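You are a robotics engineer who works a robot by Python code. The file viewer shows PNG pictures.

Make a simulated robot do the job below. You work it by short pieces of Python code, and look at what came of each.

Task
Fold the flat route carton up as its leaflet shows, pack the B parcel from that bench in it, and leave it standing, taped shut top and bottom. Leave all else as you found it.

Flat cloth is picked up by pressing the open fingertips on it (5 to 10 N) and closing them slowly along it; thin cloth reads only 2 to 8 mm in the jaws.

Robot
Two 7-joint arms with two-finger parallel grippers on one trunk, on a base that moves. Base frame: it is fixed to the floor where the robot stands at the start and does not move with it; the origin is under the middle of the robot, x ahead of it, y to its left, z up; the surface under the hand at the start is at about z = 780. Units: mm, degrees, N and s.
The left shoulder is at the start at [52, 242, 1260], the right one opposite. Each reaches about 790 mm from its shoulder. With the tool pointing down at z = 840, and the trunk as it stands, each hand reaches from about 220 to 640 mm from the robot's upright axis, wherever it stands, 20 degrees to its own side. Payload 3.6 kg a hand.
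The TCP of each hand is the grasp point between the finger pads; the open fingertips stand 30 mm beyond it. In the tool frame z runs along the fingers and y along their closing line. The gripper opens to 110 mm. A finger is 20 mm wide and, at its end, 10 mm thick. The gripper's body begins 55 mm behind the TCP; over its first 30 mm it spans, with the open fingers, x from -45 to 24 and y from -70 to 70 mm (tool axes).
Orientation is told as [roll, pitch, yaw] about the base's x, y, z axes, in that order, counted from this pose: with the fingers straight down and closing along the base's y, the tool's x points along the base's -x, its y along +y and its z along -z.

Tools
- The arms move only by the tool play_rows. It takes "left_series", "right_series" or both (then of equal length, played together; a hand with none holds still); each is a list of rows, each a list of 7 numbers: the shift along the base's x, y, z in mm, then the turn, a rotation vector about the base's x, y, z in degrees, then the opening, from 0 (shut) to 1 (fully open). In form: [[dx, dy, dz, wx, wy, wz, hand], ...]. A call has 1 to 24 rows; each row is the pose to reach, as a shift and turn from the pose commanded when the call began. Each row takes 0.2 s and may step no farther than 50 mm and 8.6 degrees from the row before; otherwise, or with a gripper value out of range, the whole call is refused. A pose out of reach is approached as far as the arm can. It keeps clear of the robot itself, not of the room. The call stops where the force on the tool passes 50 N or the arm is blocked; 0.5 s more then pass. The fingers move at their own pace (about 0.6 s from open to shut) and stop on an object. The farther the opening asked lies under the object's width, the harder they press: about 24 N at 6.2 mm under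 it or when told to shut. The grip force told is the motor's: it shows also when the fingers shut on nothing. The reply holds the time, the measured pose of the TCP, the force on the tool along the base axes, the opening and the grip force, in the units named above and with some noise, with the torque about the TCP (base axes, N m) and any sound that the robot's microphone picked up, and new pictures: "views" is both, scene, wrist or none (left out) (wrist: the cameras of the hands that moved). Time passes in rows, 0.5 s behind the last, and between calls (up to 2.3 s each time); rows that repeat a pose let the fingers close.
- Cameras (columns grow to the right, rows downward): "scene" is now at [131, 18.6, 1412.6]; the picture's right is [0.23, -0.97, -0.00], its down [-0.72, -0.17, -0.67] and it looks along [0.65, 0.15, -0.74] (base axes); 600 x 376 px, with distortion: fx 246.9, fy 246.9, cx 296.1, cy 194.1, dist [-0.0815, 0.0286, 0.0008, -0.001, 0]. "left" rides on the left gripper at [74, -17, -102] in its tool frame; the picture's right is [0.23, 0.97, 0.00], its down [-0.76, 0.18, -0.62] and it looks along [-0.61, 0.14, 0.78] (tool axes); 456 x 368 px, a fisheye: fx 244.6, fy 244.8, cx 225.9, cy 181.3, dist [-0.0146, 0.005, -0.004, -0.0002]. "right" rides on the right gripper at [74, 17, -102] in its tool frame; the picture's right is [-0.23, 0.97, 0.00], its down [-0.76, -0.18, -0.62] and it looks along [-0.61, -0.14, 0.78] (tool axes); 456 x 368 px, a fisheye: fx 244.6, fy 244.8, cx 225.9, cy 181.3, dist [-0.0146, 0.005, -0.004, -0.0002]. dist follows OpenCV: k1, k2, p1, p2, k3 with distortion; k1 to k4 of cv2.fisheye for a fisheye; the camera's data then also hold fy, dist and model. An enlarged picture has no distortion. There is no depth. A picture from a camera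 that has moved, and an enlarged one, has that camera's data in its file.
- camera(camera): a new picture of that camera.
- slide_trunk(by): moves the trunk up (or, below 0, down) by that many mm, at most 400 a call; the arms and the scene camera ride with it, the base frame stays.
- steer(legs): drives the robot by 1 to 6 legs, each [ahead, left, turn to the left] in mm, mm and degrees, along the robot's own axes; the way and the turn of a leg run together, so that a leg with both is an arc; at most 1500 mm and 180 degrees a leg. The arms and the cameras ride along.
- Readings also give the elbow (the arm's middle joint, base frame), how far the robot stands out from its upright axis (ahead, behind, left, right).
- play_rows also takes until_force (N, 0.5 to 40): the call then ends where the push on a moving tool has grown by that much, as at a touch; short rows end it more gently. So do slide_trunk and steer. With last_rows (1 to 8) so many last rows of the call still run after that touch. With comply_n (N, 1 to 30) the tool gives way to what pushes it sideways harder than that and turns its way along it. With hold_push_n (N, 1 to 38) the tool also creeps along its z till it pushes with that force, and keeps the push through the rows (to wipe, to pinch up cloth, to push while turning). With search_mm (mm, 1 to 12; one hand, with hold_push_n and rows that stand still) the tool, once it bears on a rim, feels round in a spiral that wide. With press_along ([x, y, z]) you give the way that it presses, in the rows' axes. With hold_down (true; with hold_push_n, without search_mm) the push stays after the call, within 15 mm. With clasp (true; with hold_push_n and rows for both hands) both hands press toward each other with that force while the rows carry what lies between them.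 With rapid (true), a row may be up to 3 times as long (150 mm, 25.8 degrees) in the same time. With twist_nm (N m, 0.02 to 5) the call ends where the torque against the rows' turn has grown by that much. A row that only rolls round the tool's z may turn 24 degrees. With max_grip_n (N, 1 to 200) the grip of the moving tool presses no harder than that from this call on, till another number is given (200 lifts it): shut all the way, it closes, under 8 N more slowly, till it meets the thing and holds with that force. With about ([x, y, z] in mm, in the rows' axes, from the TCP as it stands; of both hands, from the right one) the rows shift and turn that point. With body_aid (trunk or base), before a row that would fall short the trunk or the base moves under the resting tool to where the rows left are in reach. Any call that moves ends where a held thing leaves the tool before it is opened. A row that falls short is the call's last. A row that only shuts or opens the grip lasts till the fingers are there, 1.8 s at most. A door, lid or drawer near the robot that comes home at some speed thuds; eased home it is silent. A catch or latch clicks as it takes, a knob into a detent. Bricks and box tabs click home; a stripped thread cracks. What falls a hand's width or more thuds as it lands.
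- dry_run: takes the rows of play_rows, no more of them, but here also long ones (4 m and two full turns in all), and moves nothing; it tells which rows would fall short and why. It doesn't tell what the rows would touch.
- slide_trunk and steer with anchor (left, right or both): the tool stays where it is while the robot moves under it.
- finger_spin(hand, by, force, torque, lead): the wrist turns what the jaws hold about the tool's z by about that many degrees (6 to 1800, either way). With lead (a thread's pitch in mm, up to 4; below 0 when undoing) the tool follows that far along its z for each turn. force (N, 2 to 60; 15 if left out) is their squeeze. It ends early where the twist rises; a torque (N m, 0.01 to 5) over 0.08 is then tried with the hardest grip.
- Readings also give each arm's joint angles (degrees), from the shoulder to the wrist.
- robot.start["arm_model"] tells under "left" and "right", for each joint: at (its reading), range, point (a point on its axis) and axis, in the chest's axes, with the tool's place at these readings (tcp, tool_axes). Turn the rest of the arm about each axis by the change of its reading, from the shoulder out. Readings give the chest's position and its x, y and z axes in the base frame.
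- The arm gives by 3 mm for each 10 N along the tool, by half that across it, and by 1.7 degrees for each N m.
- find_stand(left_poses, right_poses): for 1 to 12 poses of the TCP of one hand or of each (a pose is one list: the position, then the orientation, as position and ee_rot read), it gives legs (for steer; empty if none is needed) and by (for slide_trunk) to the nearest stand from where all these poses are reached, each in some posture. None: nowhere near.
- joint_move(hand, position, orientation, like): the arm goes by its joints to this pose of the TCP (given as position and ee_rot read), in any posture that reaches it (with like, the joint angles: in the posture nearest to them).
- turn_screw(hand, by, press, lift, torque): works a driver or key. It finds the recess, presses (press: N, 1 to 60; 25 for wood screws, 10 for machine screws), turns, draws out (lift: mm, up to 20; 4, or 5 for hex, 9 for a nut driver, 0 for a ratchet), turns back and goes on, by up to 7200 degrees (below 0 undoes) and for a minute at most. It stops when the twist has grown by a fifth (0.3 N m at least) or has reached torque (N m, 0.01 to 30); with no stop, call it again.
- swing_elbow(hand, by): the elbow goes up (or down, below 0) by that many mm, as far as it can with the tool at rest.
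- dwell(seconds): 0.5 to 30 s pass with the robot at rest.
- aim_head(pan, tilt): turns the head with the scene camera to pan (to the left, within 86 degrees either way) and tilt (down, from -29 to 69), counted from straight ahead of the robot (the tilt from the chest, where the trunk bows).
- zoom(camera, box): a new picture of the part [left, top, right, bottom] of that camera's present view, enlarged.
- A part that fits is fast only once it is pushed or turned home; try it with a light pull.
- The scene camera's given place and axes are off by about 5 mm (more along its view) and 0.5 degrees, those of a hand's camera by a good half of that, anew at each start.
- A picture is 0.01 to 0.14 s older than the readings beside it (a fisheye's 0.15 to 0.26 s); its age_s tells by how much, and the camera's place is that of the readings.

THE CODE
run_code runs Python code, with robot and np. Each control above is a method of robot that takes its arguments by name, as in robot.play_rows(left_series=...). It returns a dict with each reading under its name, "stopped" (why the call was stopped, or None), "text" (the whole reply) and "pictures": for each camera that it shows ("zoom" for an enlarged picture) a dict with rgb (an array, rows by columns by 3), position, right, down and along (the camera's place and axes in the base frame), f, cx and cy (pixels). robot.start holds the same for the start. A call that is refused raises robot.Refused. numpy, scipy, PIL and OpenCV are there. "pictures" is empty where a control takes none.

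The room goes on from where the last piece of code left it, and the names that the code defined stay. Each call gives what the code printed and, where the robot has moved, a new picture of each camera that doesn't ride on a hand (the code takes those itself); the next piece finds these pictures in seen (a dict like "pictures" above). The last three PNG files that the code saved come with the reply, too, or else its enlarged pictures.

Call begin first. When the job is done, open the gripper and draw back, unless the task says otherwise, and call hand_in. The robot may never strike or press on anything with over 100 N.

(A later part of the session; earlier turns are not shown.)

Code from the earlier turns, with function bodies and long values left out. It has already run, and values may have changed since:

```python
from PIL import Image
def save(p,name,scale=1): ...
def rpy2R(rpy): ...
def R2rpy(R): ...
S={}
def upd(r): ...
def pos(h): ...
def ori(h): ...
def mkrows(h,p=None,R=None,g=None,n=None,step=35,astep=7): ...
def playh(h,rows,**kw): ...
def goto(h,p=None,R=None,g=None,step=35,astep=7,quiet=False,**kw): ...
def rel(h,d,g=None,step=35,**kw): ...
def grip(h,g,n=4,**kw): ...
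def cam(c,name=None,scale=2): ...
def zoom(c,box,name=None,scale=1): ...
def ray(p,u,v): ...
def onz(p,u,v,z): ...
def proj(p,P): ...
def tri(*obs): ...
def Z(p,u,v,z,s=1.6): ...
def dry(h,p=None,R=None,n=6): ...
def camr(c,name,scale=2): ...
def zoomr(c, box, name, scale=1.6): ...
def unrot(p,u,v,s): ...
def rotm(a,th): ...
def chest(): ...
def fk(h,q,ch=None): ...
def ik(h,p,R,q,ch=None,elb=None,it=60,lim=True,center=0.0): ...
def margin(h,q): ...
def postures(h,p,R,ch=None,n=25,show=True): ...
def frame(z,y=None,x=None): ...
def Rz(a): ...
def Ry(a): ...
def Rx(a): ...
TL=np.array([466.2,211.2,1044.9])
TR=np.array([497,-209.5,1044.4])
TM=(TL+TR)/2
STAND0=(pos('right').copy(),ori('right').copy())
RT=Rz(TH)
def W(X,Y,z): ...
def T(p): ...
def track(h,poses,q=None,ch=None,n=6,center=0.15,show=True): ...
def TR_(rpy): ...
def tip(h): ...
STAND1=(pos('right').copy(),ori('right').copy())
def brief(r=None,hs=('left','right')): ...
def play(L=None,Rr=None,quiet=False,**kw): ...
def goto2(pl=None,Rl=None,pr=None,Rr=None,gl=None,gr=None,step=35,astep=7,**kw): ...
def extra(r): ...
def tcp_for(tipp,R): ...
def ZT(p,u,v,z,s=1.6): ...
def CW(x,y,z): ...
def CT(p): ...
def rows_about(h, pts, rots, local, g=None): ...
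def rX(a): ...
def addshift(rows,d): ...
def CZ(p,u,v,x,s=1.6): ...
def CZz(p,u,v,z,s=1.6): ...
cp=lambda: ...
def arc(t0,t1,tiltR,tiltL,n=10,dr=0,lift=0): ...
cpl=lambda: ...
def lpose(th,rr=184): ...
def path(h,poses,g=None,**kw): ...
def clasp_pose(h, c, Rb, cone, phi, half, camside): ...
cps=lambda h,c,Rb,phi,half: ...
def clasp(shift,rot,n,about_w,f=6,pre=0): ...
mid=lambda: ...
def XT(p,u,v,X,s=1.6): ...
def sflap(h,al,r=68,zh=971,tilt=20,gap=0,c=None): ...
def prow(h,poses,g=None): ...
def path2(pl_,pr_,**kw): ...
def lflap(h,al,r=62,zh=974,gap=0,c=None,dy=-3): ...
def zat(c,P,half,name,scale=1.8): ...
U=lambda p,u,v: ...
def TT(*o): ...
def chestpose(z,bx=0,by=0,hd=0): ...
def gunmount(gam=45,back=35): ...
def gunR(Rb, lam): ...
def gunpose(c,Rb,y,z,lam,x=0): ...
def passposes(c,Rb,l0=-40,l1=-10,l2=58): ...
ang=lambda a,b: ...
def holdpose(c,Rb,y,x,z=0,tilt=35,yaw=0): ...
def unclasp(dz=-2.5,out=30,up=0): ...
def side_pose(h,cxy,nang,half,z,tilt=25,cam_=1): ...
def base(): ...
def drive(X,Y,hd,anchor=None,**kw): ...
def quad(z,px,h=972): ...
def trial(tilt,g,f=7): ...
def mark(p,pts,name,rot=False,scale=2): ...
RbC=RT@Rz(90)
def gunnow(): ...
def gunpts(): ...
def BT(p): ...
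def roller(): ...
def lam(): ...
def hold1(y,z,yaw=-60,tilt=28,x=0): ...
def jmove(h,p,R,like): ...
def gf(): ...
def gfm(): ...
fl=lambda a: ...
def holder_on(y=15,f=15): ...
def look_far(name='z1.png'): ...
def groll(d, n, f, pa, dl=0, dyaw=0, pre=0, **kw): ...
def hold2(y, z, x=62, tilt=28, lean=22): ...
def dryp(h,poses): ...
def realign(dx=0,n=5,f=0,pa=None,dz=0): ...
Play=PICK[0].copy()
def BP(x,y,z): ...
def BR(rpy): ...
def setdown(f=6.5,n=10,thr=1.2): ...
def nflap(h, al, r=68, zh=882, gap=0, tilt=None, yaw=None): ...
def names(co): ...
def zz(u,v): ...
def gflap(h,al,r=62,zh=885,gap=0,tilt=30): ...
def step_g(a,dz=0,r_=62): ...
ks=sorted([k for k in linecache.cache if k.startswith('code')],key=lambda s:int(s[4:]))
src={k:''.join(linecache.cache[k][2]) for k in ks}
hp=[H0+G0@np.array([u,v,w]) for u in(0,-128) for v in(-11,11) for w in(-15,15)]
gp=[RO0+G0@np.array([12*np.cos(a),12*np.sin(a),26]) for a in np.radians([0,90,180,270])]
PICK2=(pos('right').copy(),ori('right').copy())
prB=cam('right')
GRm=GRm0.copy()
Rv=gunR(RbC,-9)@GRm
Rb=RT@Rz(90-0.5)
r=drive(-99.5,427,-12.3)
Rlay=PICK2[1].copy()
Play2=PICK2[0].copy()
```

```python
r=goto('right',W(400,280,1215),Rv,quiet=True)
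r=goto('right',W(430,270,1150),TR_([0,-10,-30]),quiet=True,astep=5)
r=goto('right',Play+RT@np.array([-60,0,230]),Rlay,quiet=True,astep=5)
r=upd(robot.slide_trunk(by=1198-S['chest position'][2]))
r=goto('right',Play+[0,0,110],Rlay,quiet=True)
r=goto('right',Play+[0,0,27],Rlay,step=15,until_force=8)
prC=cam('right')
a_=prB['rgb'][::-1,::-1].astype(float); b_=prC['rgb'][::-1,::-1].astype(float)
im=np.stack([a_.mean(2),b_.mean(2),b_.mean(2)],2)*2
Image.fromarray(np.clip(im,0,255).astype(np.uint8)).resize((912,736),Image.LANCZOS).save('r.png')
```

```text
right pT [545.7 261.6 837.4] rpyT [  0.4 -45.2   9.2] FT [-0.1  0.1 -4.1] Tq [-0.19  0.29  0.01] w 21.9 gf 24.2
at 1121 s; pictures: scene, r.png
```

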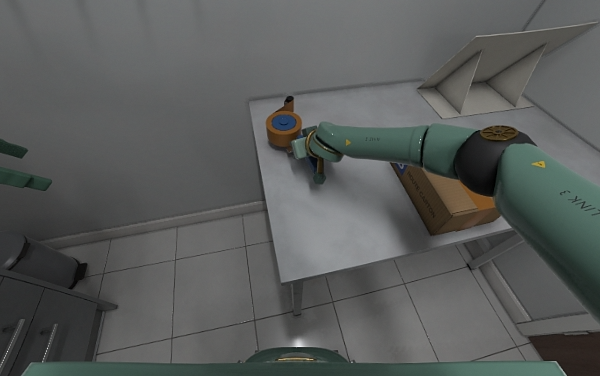

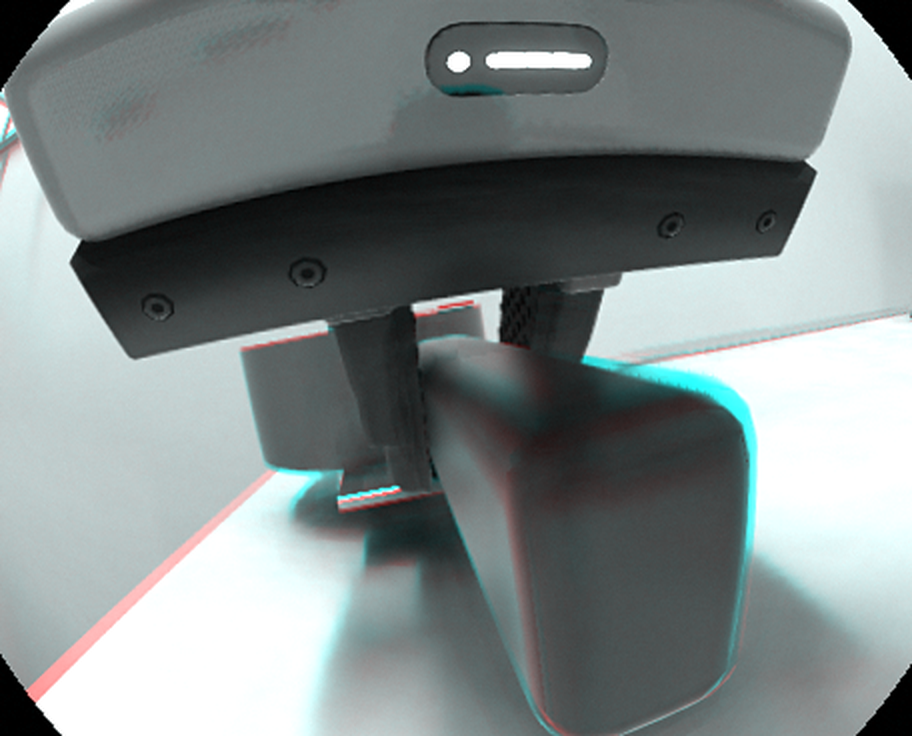

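```python
Rl2=TR_([0.2,-43.9,9.6])
r=goto('right',Play+[0,0,7],Rl2,step=4,until_force=3,quiet=True)
r=rel('right',[0,0,-12],step=1.5,until_force=3)
r=play(Rr=[[0,0,-1.2,0,0,0,0]]*4,quiet=True); print(S['right_mean force'],T(pos('right')))
if pos('right')[2]<815:
    r=play(Rr=[[0,0,0,0,0,0,g] for g in [0.16,0.2,0.22,0.25,0.3,0.35,0.45,0.45]])
    r=rel('right',[0,0,40],step=6,until_force=5,quiet=True)
    r=rel('right',RT@np.array([-20,0,200]),step=30)
z=zoom('scene',[250,90,350,190],'z1.png',1.6); mark(z,hp+gp,'z1.png',scale=1.6)
```

```text
STOPPED: stopped in row 8 (right hand): the force on the tool changed by as much as was asked; the commanded pose now l
right pT [546.2 261.3 813.1] rpyT [ -0.1 -44.1  10. ] FT [-0.4  0.  -2.9] Tq [-0.11  0.11  0.  ] w 21.9 gf 24.2
[0.66, -0.38, 0.34] [546.5  261.28 812.8 ]
right pT [545.6 262.3 812.2] rpyT [  0.  -44.3   9.9] FT [ 0.1 -0.5 -0.2] Tq [-0.02  0.    0.01] w 49.2 gf 0.1
right pT [ 526.9  262.1 1048. ] rpyT [  0.3 -43.8   9.6] FT [-0.8 -0.5  1.1] Tq [-0.01 -0.05  0.  ] w 49.2 gf 0.0
at 1133 s; pictures: scene, z1.png
```

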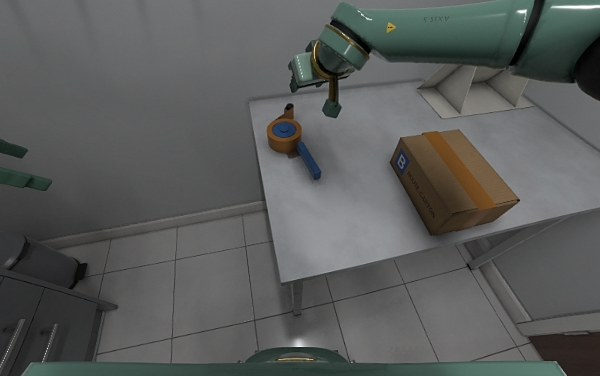

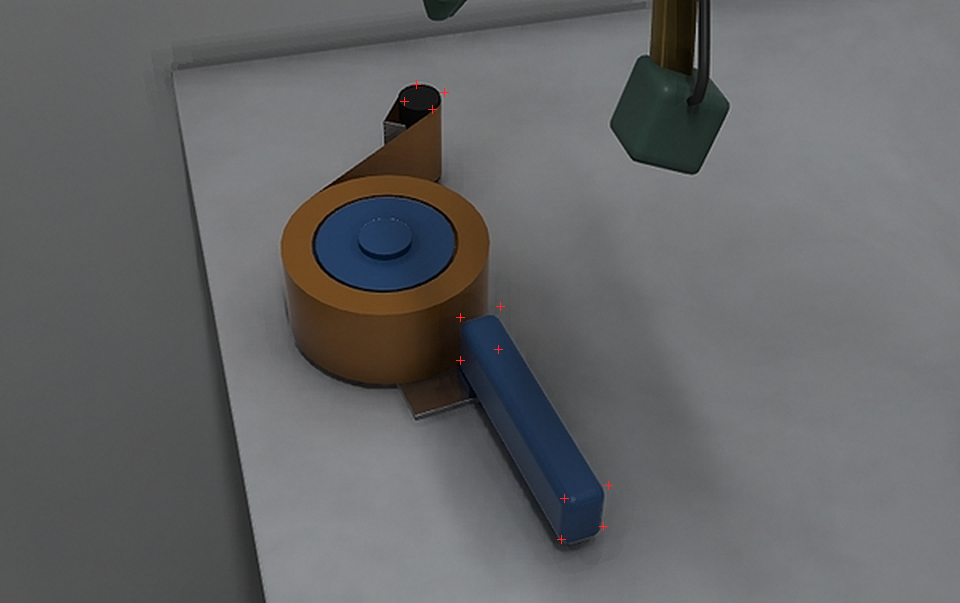

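```python
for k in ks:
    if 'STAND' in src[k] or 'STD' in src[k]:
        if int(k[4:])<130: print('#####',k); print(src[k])
print(T(STAND0[0]),R2rpy(RT.T@STAND0[1]),T(STAND1[0]),R2rpy(RT.T@STAND1[1]))
```

```text
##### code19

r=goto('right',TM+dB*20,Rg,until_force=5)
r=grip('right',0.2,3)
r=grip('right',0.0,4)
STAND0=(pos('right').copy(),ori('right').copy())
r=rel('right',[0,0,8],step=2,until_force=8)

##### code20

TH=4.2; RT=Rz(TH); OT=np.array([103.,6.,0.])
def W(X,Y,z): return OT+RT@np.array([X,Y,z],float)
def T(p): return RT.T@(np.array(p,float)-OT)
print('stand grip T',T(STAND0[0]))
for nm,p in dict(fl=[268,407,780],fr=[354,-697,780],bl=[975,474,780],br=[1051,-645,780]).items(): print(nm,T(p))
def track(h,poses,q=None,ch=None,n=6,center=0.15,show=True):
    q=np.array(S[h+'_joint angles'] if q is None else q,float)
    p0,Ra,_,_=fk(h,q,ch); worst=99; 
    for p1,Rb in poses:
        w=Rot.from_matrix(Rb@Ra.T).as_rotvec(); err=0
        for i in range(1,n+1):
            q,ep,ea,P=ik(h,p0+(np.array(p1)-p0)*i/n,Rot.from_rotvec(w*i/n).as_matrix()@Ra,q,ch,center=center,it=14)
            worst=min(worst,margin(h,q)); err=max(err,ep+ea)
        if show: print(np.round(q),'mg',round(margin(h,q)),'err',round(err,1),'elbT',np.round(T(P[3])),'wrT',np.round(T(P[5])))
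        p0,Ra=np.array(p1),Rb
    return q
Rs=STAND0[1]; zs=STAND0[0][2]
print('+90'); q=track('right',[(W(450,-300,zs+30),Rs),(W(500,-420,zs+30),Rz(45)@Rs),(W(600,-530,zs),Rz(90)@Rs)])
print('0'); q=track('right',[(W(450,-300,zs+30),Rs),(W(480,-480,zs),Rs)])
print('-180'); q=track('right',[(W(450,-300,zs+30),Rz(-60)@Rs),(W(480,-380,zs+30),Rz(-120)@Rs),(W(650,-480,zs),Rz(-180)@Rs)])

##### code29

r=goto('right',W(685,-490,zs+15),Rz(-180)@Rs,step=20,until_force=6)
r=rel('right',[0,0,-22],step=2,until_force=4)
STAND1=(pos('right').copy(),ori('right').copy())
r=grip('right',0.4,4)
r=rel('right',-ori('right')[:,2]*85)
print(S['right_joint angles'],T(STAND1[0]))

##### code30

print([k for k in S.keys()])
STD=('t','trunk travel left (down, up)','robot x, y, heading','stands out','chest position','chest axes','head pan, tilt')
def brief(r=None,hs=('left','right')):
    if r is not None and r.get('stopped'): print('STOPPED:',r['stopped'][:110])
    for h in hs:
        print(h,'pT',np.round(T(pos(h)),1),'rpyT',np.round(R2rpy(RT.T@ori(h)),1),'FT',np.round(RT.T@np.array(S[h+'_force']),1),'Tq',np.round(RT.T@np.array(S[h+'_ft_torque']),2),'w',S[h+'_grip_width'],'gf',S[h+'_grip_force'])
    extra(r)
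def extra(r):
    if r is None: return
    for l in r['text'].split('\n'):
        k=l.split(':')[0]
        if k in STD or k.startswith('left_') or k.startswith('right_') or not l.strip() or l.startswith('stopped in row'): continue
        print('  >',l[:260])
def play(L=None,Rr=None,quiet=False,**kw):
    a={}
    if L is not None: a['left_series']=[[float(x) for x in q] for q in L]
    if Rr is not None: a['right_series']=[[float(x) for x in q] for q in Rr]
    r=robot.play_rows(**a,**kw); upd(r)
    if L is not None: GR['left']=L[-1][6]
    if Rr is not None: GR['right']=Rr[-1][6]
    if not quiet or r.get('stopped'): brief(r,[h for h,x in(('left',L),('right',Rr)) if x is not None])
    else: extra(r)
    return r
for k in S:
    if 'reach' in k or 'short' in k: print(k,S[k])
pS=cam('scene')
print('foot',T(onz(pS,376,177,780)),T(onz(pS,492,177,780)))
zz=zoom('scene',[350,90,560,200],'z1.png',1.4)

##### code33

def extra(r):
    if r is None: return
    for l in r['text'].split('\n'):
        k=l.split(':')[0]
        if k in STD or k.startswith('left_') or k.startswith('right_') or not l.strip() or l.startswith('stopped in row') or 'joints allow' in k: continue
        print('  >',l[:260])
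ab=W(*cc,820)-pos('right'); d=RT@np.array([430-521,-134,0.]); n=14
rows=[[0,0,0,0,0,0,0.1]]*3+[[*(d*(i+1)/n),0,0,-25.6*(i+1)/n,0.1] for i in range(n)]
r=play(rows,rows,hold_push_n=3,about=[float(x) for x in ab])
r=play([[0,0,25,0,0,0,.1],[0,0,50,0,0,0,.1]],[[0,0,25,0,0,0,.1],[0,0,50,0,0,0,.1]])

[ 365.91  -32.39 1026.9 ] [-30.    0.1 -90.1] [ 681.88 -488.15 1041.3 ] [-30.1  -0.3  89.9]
at 1133 s; pictures: none, as the robot has not moved
```

```python
r=goto('right',BP(500,-120,1130),BR([0,-25,0]),quiet=True)
r=upd(robot.slide_trunk(by=25))
r=drive(-120,-30,0)
r=drive(-5,-40,0)
print(S['left_joint angles'],S['right_joint angles'],T(S['chest position']))
Rc=RT@Rz(-0.5)
for h,lk in (('left',[40,45,-70,113,-90,20,90]),('right',[15,65,-40,107,-57,45,40])):
    q=ik(h,*clasp_pose(h,W(353,-82.5,842),Rc,25,65,93,-1),lk,center=0.2)[0]
    track(h,[clasp_pose(h,W(353,-82.5,842),Rc,25,65,93,-1),clasp_pose(h,W(590,-45,865),Rc,25,65,93,-1),clasp_pose(h,W(590,-45,842),Rc,25,65,93,-1),clasp_pose(h,W(590,-45,842),Rc,25,65,120,-1)],q=q)
z=zoom('scene',[250,170,410,330],'z1.png',1.6)
```

```text
left pT [ 299.2  438.9 1074. ] rpyT [ -0.2 -25.  -39.5] FT [ 0.9 -0.7  0.6] Tq [ 0.01 -0.   -0.01] w 110.0 gf 0.1
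right pT [ 375.6 -155.9 1157.7] rpyT [ -0.4 -25.1  -0.1] FT [-0.4 -0.4  0.2] Tq [ 0.01 -0.02 -0.02] w 49.2 gf 0.0
base [-119.77  -32.11   -0.5 ] [519.0, 306.0, 616.0, 452.0]
left pT [ 411.4  434.7 1072.2] rpyT [ -0.2 -25.1 -39.2] FT [-0.  -0.1  0.2] Tq [-0.02  0.01  0.01] w 110.0 gf 0.2
right pT [ 492.2 -159.4 1156.2] rpyT [ -0.5 -25.1   0.3] FT [-0.1 -0.2 -0.5] Tq [-0.02 -0.02  0.01] w 49.2 gf 0.0
base [ -6.54 -38.52   0.2 ] [519.0, 321.0, 616.0, 452.0]
[31.7, 100.3, -28.0, 106.0, 132.2, -74.3, -11.2] [129.6, 32.1, -108.3, 110.5, -115.1, 89.1, -129.1] [  36.79  -39.7  1220.4 ]
[ 31.  52. -68. 110. -73.  25.  69.] mg 34 err 0.0 elbT [ 154.  431. 1029.] wrT [316. 214. 926.]
[ 58.  27. -63.  50. -66.  66.  40.] mg 48 err 0.0 elbT [ 289.  320. 1045.] wrT [553. 252. 949.]
[ 57.  24. -63.  44. -65.  68.  34.] mg 42 err 0.0 elbT [ 292.  304. 1039.] wrT [553. 252. 926.]
[ 58.  25. -63.  41. -64.  72.  30.] mg 39 err 0.0 elbT [ 291.  313. 1043.] wrT [554. 279. 926.]
[ 17.  60. -51. 108. -61.  38.  48.] mg 36 err 0.0 elbT [ 106. -541. 1050.] wrT [ 311. -379.  926.]
[ 55.  28. -59.  53. -69.  66.  41.] mg 51 err 0.0 elbT [ 281. -407. 1040.] wrT [ 548. -341.  949.]
[ 55.  26. -60.  46. -67.  68.  35.] mg 44 err 0.0 elbT [ 285. -393. 1035.] wrT [ 548. -341.  926.]
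[ 56.  27. -61.  44. -65.  71.  32.] mg 42 err 0.0 elbT [ 284. -403. 1040.] wrT [ 548. -368.  926.]
at 1141 s; pictures: scene, z1.png
```

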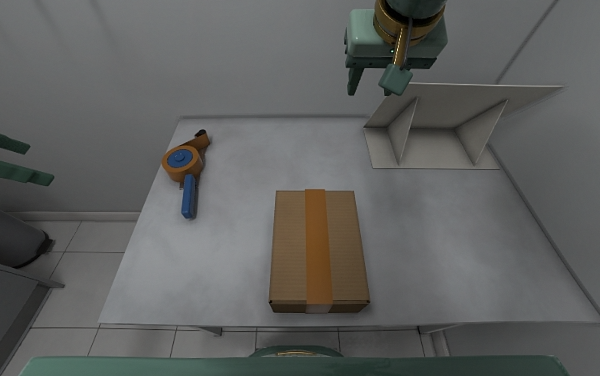

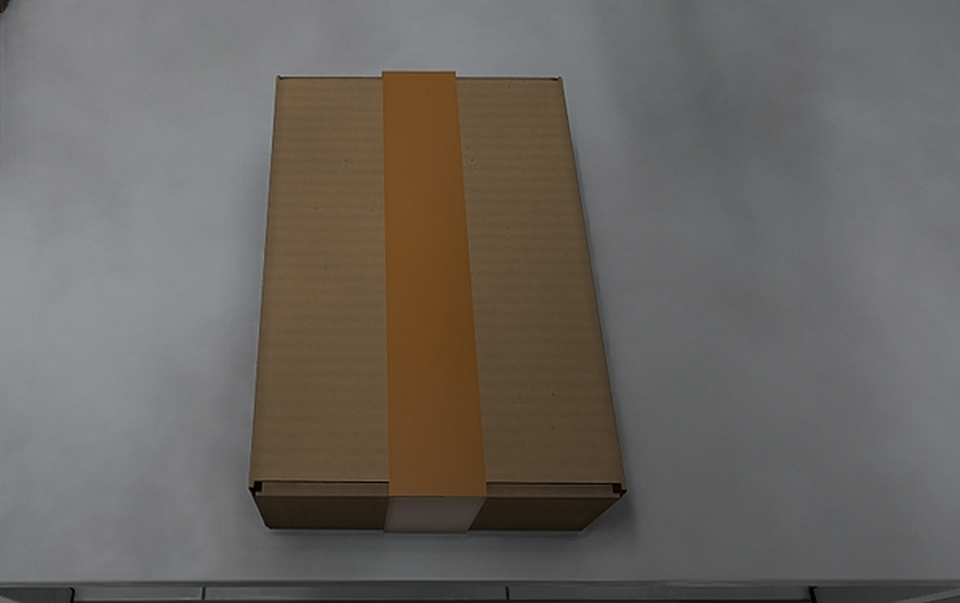

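```python
q4=quad(z,[(278,77),(562,78),(626,491),(250,487)],884)
pR,RR=clasp_pose('right',W(450,-50,1070),RT,25,65,160,-1)
pL,RL=clasp_pose('left',W(450,-80,1050),RT,25,65,200,-1)
r=jmove('right',pR,RR,[30,65,-40,105,-60,60,55])
r=jmove('left',pL,RL,[50,55,-65,115,-80,35,90])
m=np.mean(q4,0); c=W(m[0]+2,m[1]-0.7,843)
r=goto2(*clasp_pose('left',c+[0,0,70],Rc,25,65,130,-1),*clasp_pose('right',c+[0,0,70],Rc,25,65,130,-1),gl=0.7,gr=0.7,quiet=True)
r=goto2(*clasp_pose('left',c,Rc,25,65,112,-1),*clasp_pose('right',c,Rc,25,65,112,-1),step=10,until_force=5,quiet=True)
r=goto2(*clasp_pose('left',c,Rc,25,65,98,-1),*clasp_pose('right',c,Rc,25,65,98,-1),step=5,until_force=4)
print(S['left_joint angles'],S['right_joint angles'],T(S['right_elbow']))
cam('scene','a.png',2)
```

```text
[array([477.9,   9. , 884. ]), array([ 477.4, -176.8,  884. ]), array([ 226.3, -175. ,  884. ]), array([227.8,  10.8, 884. ])]
long -0.41 short 89.69 skew 0.1 centre [352.35 -83.   884.  ]
right pT [ 444.2 -241.4 1080.7] rpyT [-47.6 -55.1 131.7] FT [-0.7 -0.2  0.6] Tq [-0.   -0.02  0.04] w 49.2 gf 0.0
[51.4, 69.0, -47.6, 112.5, -65.0, 57.1, 76.2] [ 160.61 -562.77 1139.7 ]
left pT [ 445.7  151.9 1061.4] rpyT [  47.4  -55.3 -132.1] FT [-0.3 -0.1  0.2] Tq [-0.04 -0.01 -0.01] w 110.0 gf 0.1
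[55.2, 68.6, -55.3, 112.3, -62.6, 52.8, 74.6] [ 168.64  480.44 1141.1 ]
left pT [350.1  43.6 854.8] rpyT [  47.7  -55.4 -132.9] FT [-0.2 -0.5  0.9] Tq [0.   0.03 0.01] w 76.8 gf 0.0
right pT [ 348.  -213.5  852.9] rpyT [-47.9 -55.3 131.7] FT [-0.9  0.3  0.4] Tq [ 0.02 -0.04  0.01] w 77.1 gf 0.1
[32.8, 52.5, -69.2, 110.5, -71.7, 24.6, 68.4] [20.1, 62.5, -54.4, 108.1, -55.5, 36.9, 44.2] [ 108.83 -547.04 1061.6 ]
at 1156 s; pictures: scene, a.png
```

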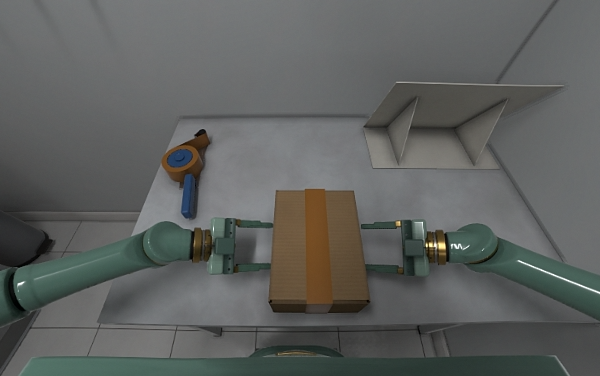

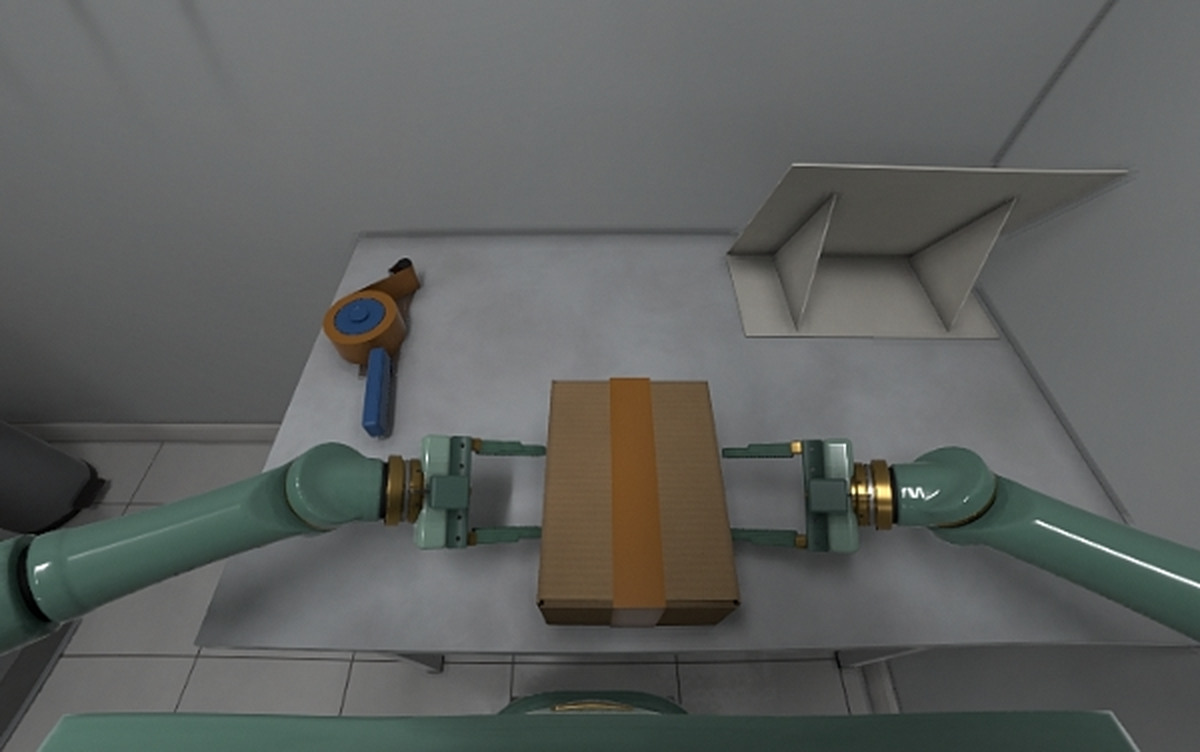

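```python
r=clasp([0,0,0],[0,0,0],1,mid(),10,pre=10)
zb=mid()[2]
r=clasp([0,0,16],[0,0,0],5,mid(),10,pre=1)
r=upd(robot.dwell(seconds=1.5)); print(RT.T@np.array(S['left_mean force']),RT.T@np.array(S['right_mean force']),T(mid())); extra(r)
cam('left','b.png',2)
z=zoom('scene',[250,170,410,330],'z1.png',1.6)
```

```text
left pT [352.2  40.7 856. ] rpyT [  47.4  -55.2 -132.6] FT [-1.7 11.   1.6] Tq [-0.01  0.03 -0.05] w 76.8 gf 0.2
right pT [ 346.7 -208.4  854.1] rpyT [-47.5 -55.1 131.2] FT [ -0.4 -10.3  -2.2] Tq [-0.09  0.05  0.  ] w 77.1 gf 0.2
left pT [351.6  39.4 871. ] rpyT [  47.3  -55.1 -132.2] FT [ 0.8  9.6 -2.1] Tq [ 0.12 -0.03 -0.03] w 76.8 gf 0.2
right pT [ 347.2 -210.9  869. ] rpyT [-47.3 -55.1 131.1] FT [-0.4 -9.2 -2. ] Tq [-0.14  0.02  0.1 ] w 77.1 gf 0.8
[ 0.2   9.77 -2.34] [-0.03 -9.73 -2.35] [354.72 -85.81 858.11]
at 1162 s; pictures: scene, b.png, z1.png
```

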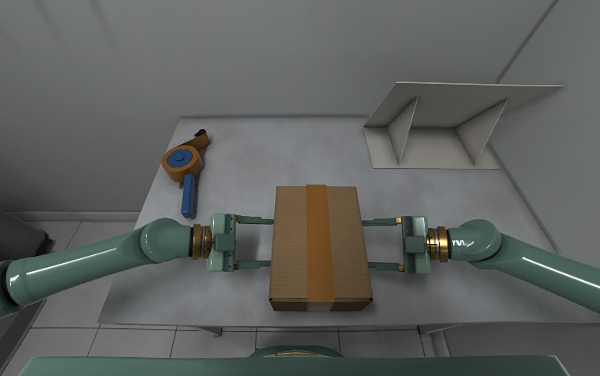

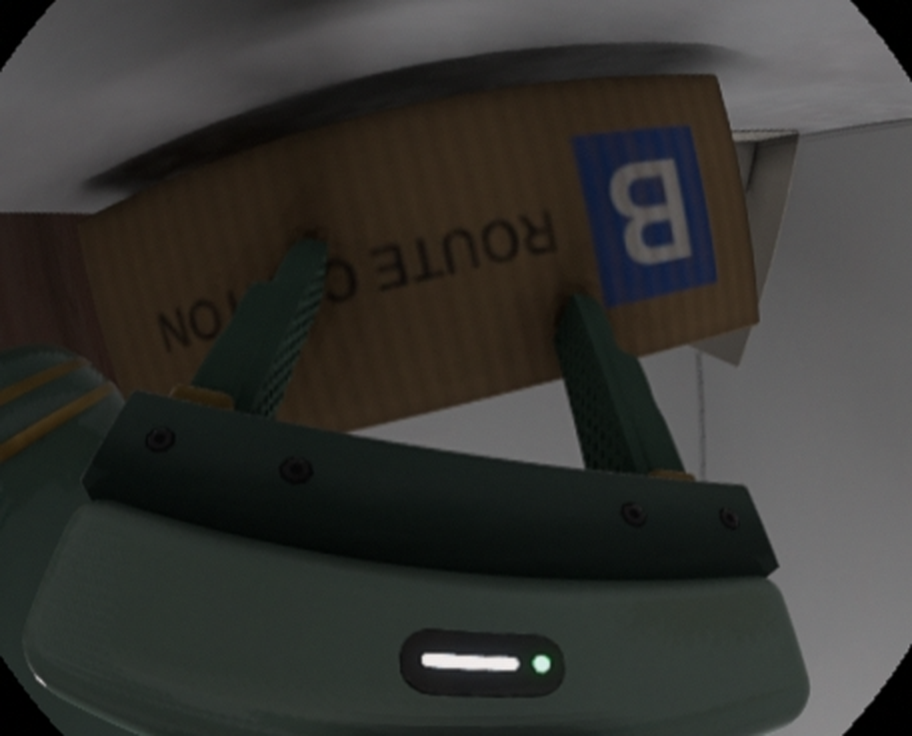

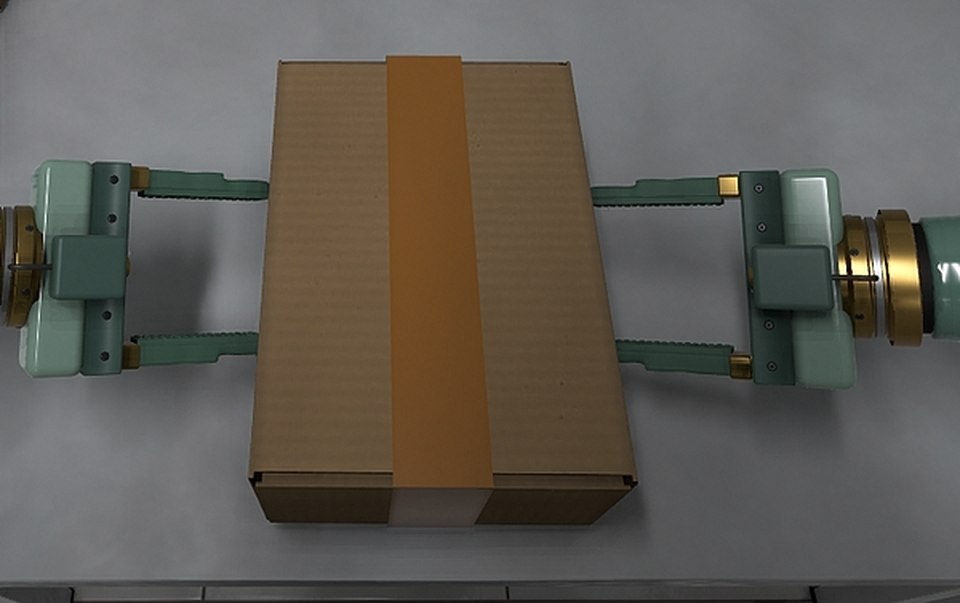

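```python
tg=W(590,-48,mid()[2]+4)
r=clasp(tg-mid(),[0,0,0],22,mid(),10)
print(T(mid()))
if not r['stopped']:
    r=clasp([0,0,zb+6-mid()[2]],[0,0,0],5,mid(),10)
    setdown(f=10,thr=-0.5)
cam('scene','a.png',2)
```

```text
left pT [587.2  77.1 873.8] rpyT [  47.1  -55.1 -131.8] FT [-0.6  9.1 -3.3] Tq [ 0.15 -0.03 -0.05] w 76.8 gf 0.1
right pT [ 583.2 -171.4  872.8] rpyT [-47.1 -55.  131. ] FT [ -0.5 -10.4  -2.1] Tq [-0.17  0.04  0.07] w 77.1 gf 0.4
[590.63 -47.18 861.6 ]
left pT [587.6  77.7 860.7] rpyT [  47.1  -55.1 -131.8] FT [ 0.3 10.3 -1. ] Tq [ 0.14  0.03 -0.05] w 76.8 gf 0.1
right pT [ 582.8 -171.4  861.7] rpyT [-47.  -55.1 130.9] FT [ -0.8 -10.1  -3.2] Tq [-0.17 -0.02  0.05] w 77.1 gf 0.2
left pT [586.8  78.  859.4] rpyT [  47.   -55.2 -131.8] FT [ 0.6 10.7 -2.9] Tq [ 0.18  0.02 -0.05] w 76.8 gf 0.1
right pT [ 583.2 -171.6  858.3] rpyT [-47.2 -55.  130.9] FT [  0.4 -10.3  -1.9] Tq [-0.08  0.03  0.02] w 77.1 gf 0.2
  z 846.9 Fz -4.71
left pT [586.6  77.  857.3] rpyT [  47.1  -55.1 -131.8] FT [-0.4 10.1 -1.4] Tq [ 0.11 -0.03 -0.05] w 76.8 gf 0.1
right pT [ 582.7 -171.5  856.5] rpyT [-47.1 -54.9 130.9] FT [-0.1 -9.6 -2.3] Tq [-0.16  0.02  0.07] w 77.1 gf 0.2
  z 845.3 Fz -4.43
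left pT [585.2  77.7 855.2] rpyT [  47.3  -55.1 -132. ] FT [-1.3 10.   0.1] Tq [ 0.08  0.05 -0.01] w 76.8 gf 0.1
right pT [ 583.6 -172.2  854.4] rpyT [-47.  -54.9 131. ] FT [ 0.  -9.3 -2.8] Tq [-0.15  0.    0.06] w 77.1 gf 0.3
  z 843.0 Fz -2.66
left pT [585.2  77.4 855.2] rpyT [  47.4  -55.4 -132.2] FT [ 1.  10.4  3.4] Tq [ 0.01  0.08 -0.16] w 76.8 gf 0.0
right pT [ 583.4 -172.3  854. ] rpyT [-47.4 -55.1 131. ] FT [ 0.9 -9.5  0.4] Tq [-0.08  0.06  0.12] w 77.1 gf 0.1
  z 842.9 Fz 2.15
at 1173 s; pictures: scene, a.png
```

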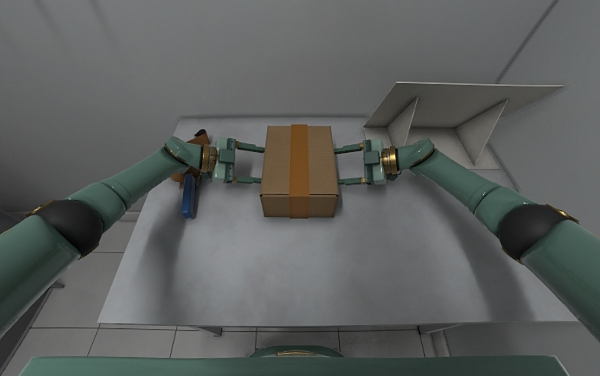

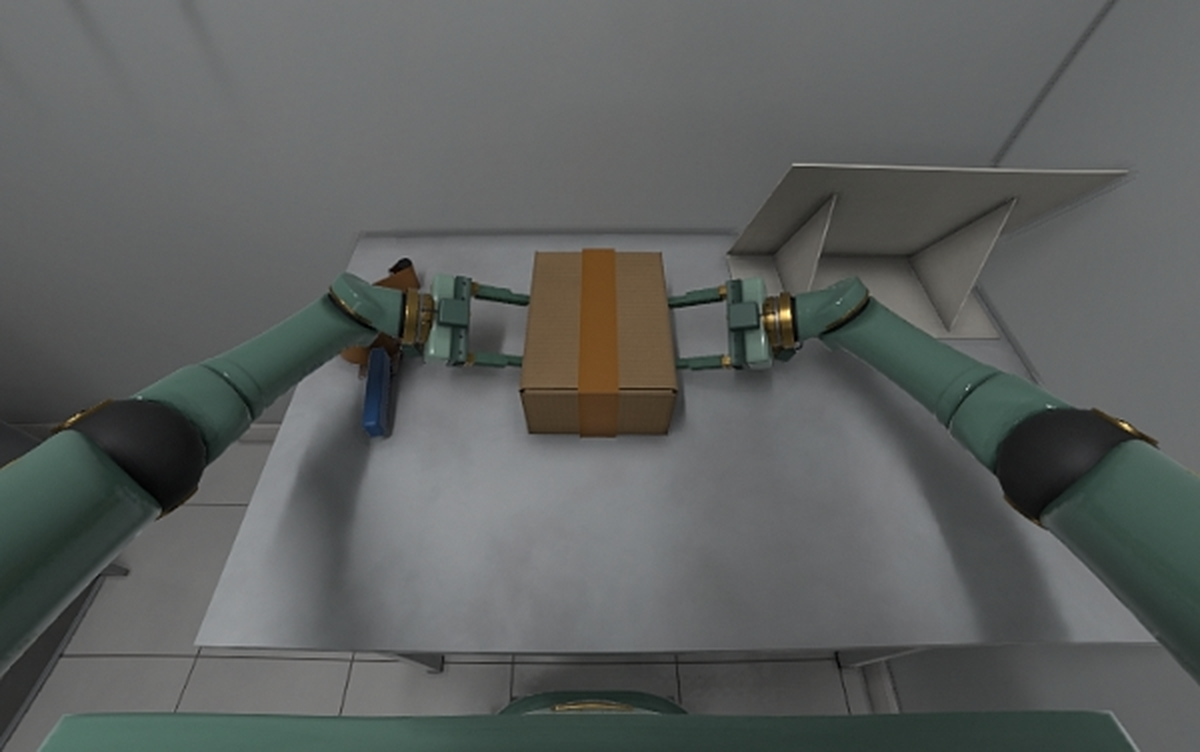

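```python
unclasp(dz=0.5,out=20)
r=goto2(pos('left')+RT@[-40,0,90],None,pos('right')+RT@[-60,0,90],None,step=20,quiet=True)
r=goto2(W(450,200,1070),None,W(440,-200,1080),None,step=30,quiet=True)
r=upd(robot.slide_trunk(by=50)); print(T(S['chest position']),S['left_joint angles'],S['right_joint angles'])
Rs=STAND0[1]; zs=STAND0[0][2]; Rs180=Rz(-180)@Rs
for b in [(0,-40,0),(0,-50,10),(0,-60,15)]:
    ch=chestpose(1270,*b); print(b)
    ps=postures('right',W(682,-488,zs)-Rs180[:,2]*70,Rs180,ch=ch,n=14)
    for q,mg,e_ in ps[:3]:
        if q[6]>30:
            track('right',[(W(682,-488,zs),Rs180),(W(670,-480,zs+30),Rs180),(W(570,-420,zs+130),Rs180),(W(500,-380,zs+130),Rz(-110)@Rs),(W(480,-350,zs+130),Rz(-45)@Rs),(W(440,-200,zs+130),Rs),(W(366,-32,zs+130),Rs),(W(366,-32,zs),Rs)],q=q,ch=ch); break
zst=zoom('scene',[350,60,600,200],'z1.png',1.6)
```

```text
left pT [585.1  77.5 855.2] rpyT [  47.6  -55.3 -132.3] FT [ 0.7 11.3  2.1] Tq [ 0.01  0.03 -0.08] w 76.8 gf 0.0
right pT [ 583.6 -172.3  853.9] rpyT [-47.4 -54.9 131.2] FT [ -1.9 -10.5  -0.7] Tq [-0.08  0.01  0.12] w 77.1 gf 0.3
[  25.78  -39.49 1267.5 ] [50.5, 68.8, -48.9, 103.2, -61.5, 64.8, 65.0] [54.9, 63.6, -53.4, 113.9, -70.6, 51.9, 85.6]
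(0, -40, 0)
[ 77.  49. -60.  62.  91. -82. -58.] mg 60 elb [ 404. -474. 1216.]
[  63.   36.  -20.   62.   72. -101.  -61.] mg 59 elb [ 417. -429. 1155.]
[  93.   52.  -91.   62. -115.   69.   83.] mg 49 elb [ 403. -482. 1263.]
[  64.   12.   23.   62.   36. -113.  -79.] mg 35 elb [ 448. -330. 1135.]
[ 104.   50. -112.   62.  112.  -59.  -62.] mg 35 elb [ 405. -477. 1295.]
[ 78.  -3.  61.  62. 110. 103.  10.] mg 20 elb [ 474. -256. 1191.]
[  87.   40.  -91.   41. -106.   60.   75.] mg 39 err 0.0 elbT [ 302. -461. 1233.] wrT [ 587. -488. 1191.]
[  91.   45.  -93.   52. -110.   63.   81.] mg 50 err 0.0 elbT [ 287. -482. 1252.] wrT [ 575. -480. 1221.]
[ 105.   62.  -95.   94. -125.   82.  101.] mg 39 err 0.0 elbT [ 215. -545. 1297.] wrT [ 475. -420. 1321.]
[ 99.  67. -86.  91. -94.  92.  16.] mg 53 err 0.0 elbT [ 194. -558. 1281.] wrT [ 467. -469. 1321.]
[ 108.   49. -103.   72.  -98.  127.  -65.] mg 37 err 0.0 elbT [ 269. -498. 1316.] wrT [ 547. -418. 1321.]
[ 113.   27. -110.   80.  -94.  127.  -86.] mg 37 err 0.0 elbT [ 326. -398. 1351.] wrT [ 535. -201. 1321.]
[109.   9. -99.  84. -84. 115. -55.] mg 32 err 0.0 elbT [ 352. -300. 1340.] wrT [ 461.  -33. 1321.]
[  94.    8. -103.   83.  -92.  103.  -52.] mg 31 err 0.0 elbT [ 360. -296. 1258.] wrT [ 461.  -33. 1191.]
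(0, -50, 10)
[ 55.  62. -33.  76.  88. -91. -51.] mg 68 elb [ 412. -493. 1186.]
[ 75.  69. -65.  76.  95. -77. -51.] mg 68 elb [ 408. -508. 1234.]
[  94.   71.  -92.   76. -118.   69.   90.] mg 46 elb [ 409. -510. 1266.]
[  69.    5.   56.   76.   11. -117.  -99.] mg 28 elb [ 500. -246. 1149.]
[ 69.   5.  57.  76. 111. 117.   2.] mg 28 elb [ 501. -245. 1150.]
[ 50.  29.  19.  76. 154. 123.  32.] mg 10 elb [ 453. -371. 1099.]
[  85.   62.  -89.   61. -113.   60.   87.] mg 51 err 0.0 elbT [ 302. -507. 1239.] wrT [ 587. -488. 1191.]
[  88.   65.  -90.   69. -117.   65.   89.] mg 47 err 0.0 elbT [ 290. -519. 1251.] wrT [ 575. -480. 1221.]
[  99.   79.  -86.  104. -130.   88.  101.] mg 34 err 0.0 elbT [ 226. -561. 1278.] wrT [ 475. -420. 1321.]
[ 92.  84. -77. 101. -96.  93.  19.] mg 43 err 0.0 elbT [ 201. -572. 1272.] wrT [ 467. -469. 1321.]
[ 105.   67.  -94.   85. -104.  129.  -59.] mg 35 err 0.0 elbT [ 280. -527. 1292.] wrT [ 547. -418. 1321.]
[ 113.   43. -106.   93.  -97.  127.  -76.] mg 37 err 0.0 elbT [ 356. -428. 1337.] wrT [ 535. -201. 1321.]
[107.  21. -97.  94. -85. 111. -44.] mg 44 err 0.0 elbT [ 394. -314. 1330.] wrT [ 461.  -33. 1321.]
[  93.   21. -101.   93.  -93.  100.  -42.] mg 44 err 0.0 elbT [ 400. -309. 1252.] wrT [ 461.  -33. 1191.]
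(0, -60, 15)
[ 40.  67. -16.  83.  88. -93. -48.] mg 61 elb [ 417. -502. 1177.]
[ 54.  75. -42.  83.  93. -81. -48.] mg 61 elb [ 412. -518. 1222.]
[ 81.  79. -76.  83.  97. -72. -49.] mg 61 elb [ 412. -523. 1255.]
[  88.   79.  -85.   83. -121.   71.   92.] mg 43 elb [ 412. -523. 1261.]
[ 76.   3.  70.  83. 102. 113.  -6.] mg 26 elb [ 526. -213. 1177.]
[-35. 137. -14.  83. -24.  22.  70.] mg 10 elb [ 457. -418. 1424.]
at 1180 s; pictures: scene, z1.png
```

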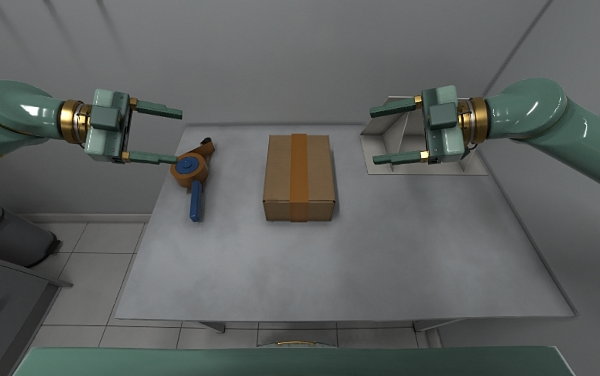

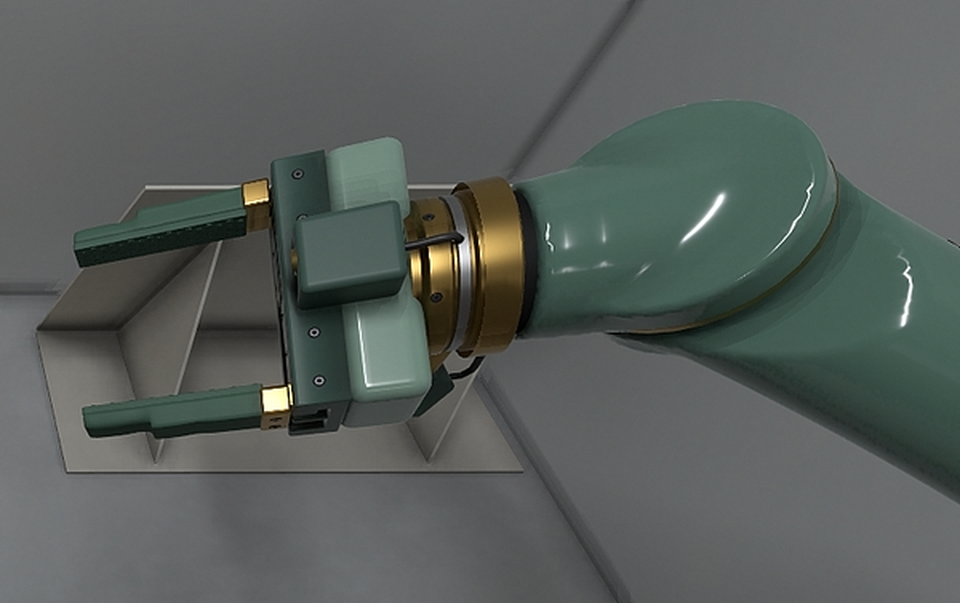

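```python
r=goto('left',W(400,400,1100),TR_([0,-35,-70]),quiet=True); print(S['left_joint angles'])
r=goto('right',W(480,-120,1130),Rs180,g=0.45,quiet=True); print(S['right_joint angles'])
r=drive(0,-40,4)
r=upd(robot.aim_head(pan=-30,tilt=45))
zst=zoom('scene',[220,70,460,260],'z1.png',1.6)
```

```text
[52.7, 90.7, -50.3, 99.1, -83.0, 85.4, 87.8]
[100.0, 28.8, -90.7, 113.6, -148.2, 105.8, 142.1]
left pT [ 373.3  423.1 1101.2] rpyT [  0.4 -34.7 -66.4] FT [ 0.7 -0.6 -0.2] Tq [-0.   -0.02  0.  ] w 76.8 gf 0.2
right pT [ 490.8  -91.7 1130.2] rpyT [-29.9   0.   93.7] FT [ 0.7 -0.3  0.2] Tq [ 0.02 -0.    0.01] w 49.1 gf 0.1
base [  3.18 -44.05   3.8 ] [532.0, 322.0, 613.0, 424.0]
at 1187 s; pictures: scene, z1.png
```

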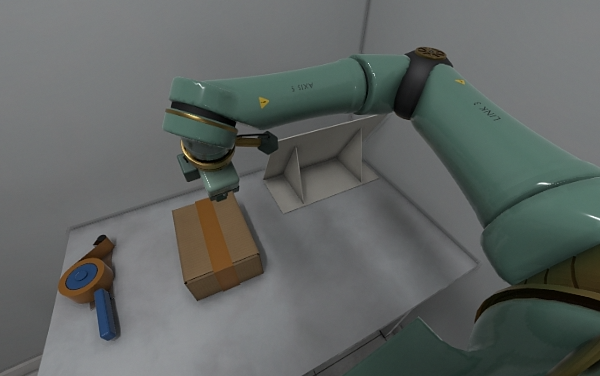

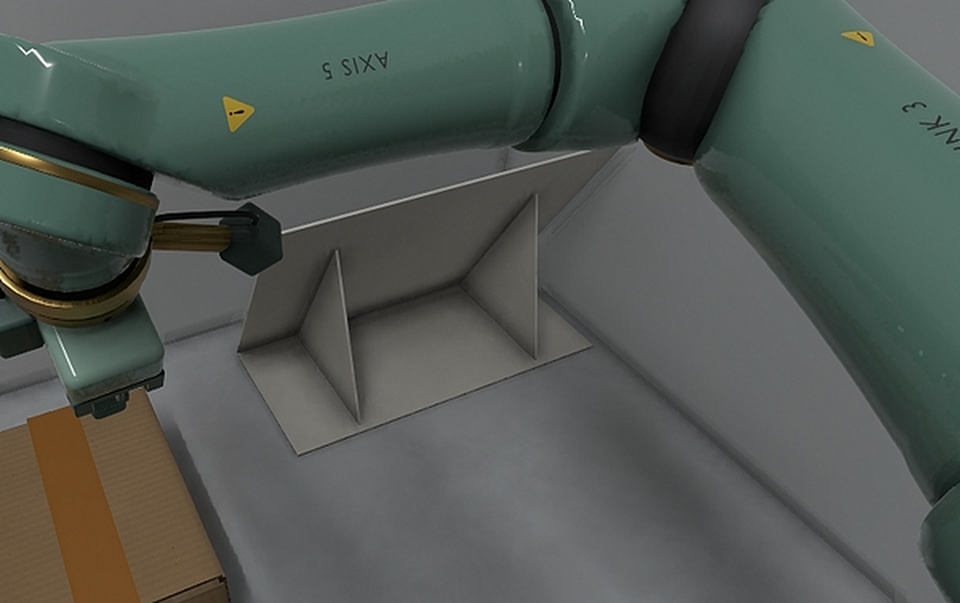

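```python
print('foot',[ZT(zst,*p,782) for p in [(299,455),(592,347),(238,352)]])
ztop=zs+20*np.cos(np.radians(30))
print('top',[ZT(zst,*p,ztop) for p in [(285,233),(450,186),(580,151)]], T(TM),T(TL),T(TR))
Pst=W(682,-488,zs); dS=Rs180[:,2]
dryp('right',[(W(560,-400,1140),Rs180),(Pst-dS*80,Rs180),(Pst,Rs180)])
r=goto('right',W(560,-400,1140),Rs180,quiet=True)
r=goto('right',Pst-dS*85,Rs180,step=20); print(S['right_joint angles'],T(S['right_elbow']))
pr=cam('right'); mark(pr,[Pst-dS*20+RT@np.array([0,y,0]) for y in (-210,-100,0,100,210)],'r.png',rot=True)
```

```text
foot [array([ 636.1, -277.8,  782. ]), array([ 636.2, -694.3,  782. ]), array([ 829.7, -278.4,  782. ])]
top [array([ 677. , -292.4, 1044.2]), array([ 682.4, -473.8, 1044.2]), array([ 683.6, -637.7, 1044.2])] [ 377.21  -32.86 1044.65] [ 377.25  178.05 1044.9 ] [ 377.16 -243.78 1044.4 ]
every row is in reach
right pT [ 639.9 -484.3 1100.7] rpyT [-30.3   0.6  90.2] FT [0.2 0.3 0.1] Tq [0.   0.01 0.02] w 49.1 gf 0.1
[91.0, 61.6, -84.9, 72.2, -121.2, 73.1, 85.8] [ 258.3  -525.63 1259.2 ]
at 1191 s; pictures: scene, r.png
```

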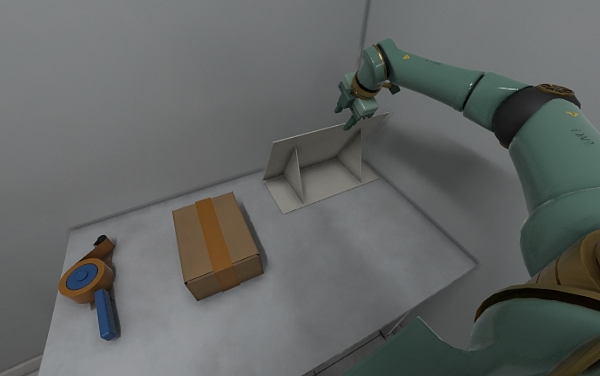

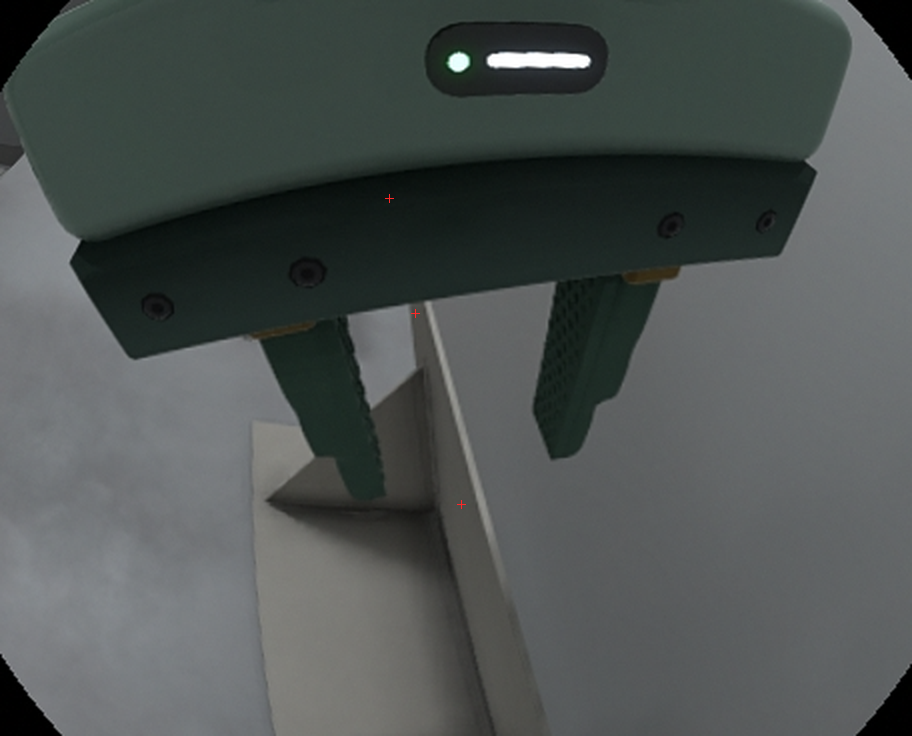

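```python
e_=[T(onz(*U(pr,u,v),1044.6)) for u,v in [(427,305),(456,410),(485,512),(517,625)]]; print(np.round(e_,1))
xe=np.mean([q[0] for q in e_[:3]]); print(xe, T(TM)[0]-T(STAND0[0])[0])
Pst=W(xe+(T(TM)[0]-T(STAND0[0])[0]),-486,zs); print(T(Pst))
dryp('right',[(Pst-dS*60,Rs180),(Pst,Rs180)])
r=goto('right',Pst-dS*65,Rs180,step=10,quiet=True)
r=goto('right',Pst,Rs180,step=6,until_force=3)
pr=camr('right','r.png')
```

```text
[[ 679.9 -379.8 1044.6]
 [ 680.7 -444.1 1044.6]
 [ 681.4 -491.2 1044.6]
 [ 681.9 -535.8 1044.6]]
680.6561046301887 11.295286961631064
[ 691.95 -486.   1026.9 ]
every row is in reach
right pT [ 690.9 -485.5 1028. ] rpyT [-30.2   0.6  89.7] FT [ 0.1  0.5 -0.6] Tq [0.02 0.02 0.02] w 49.1 gf 0.1
at 1195 s; pictures: scene, r.png
```

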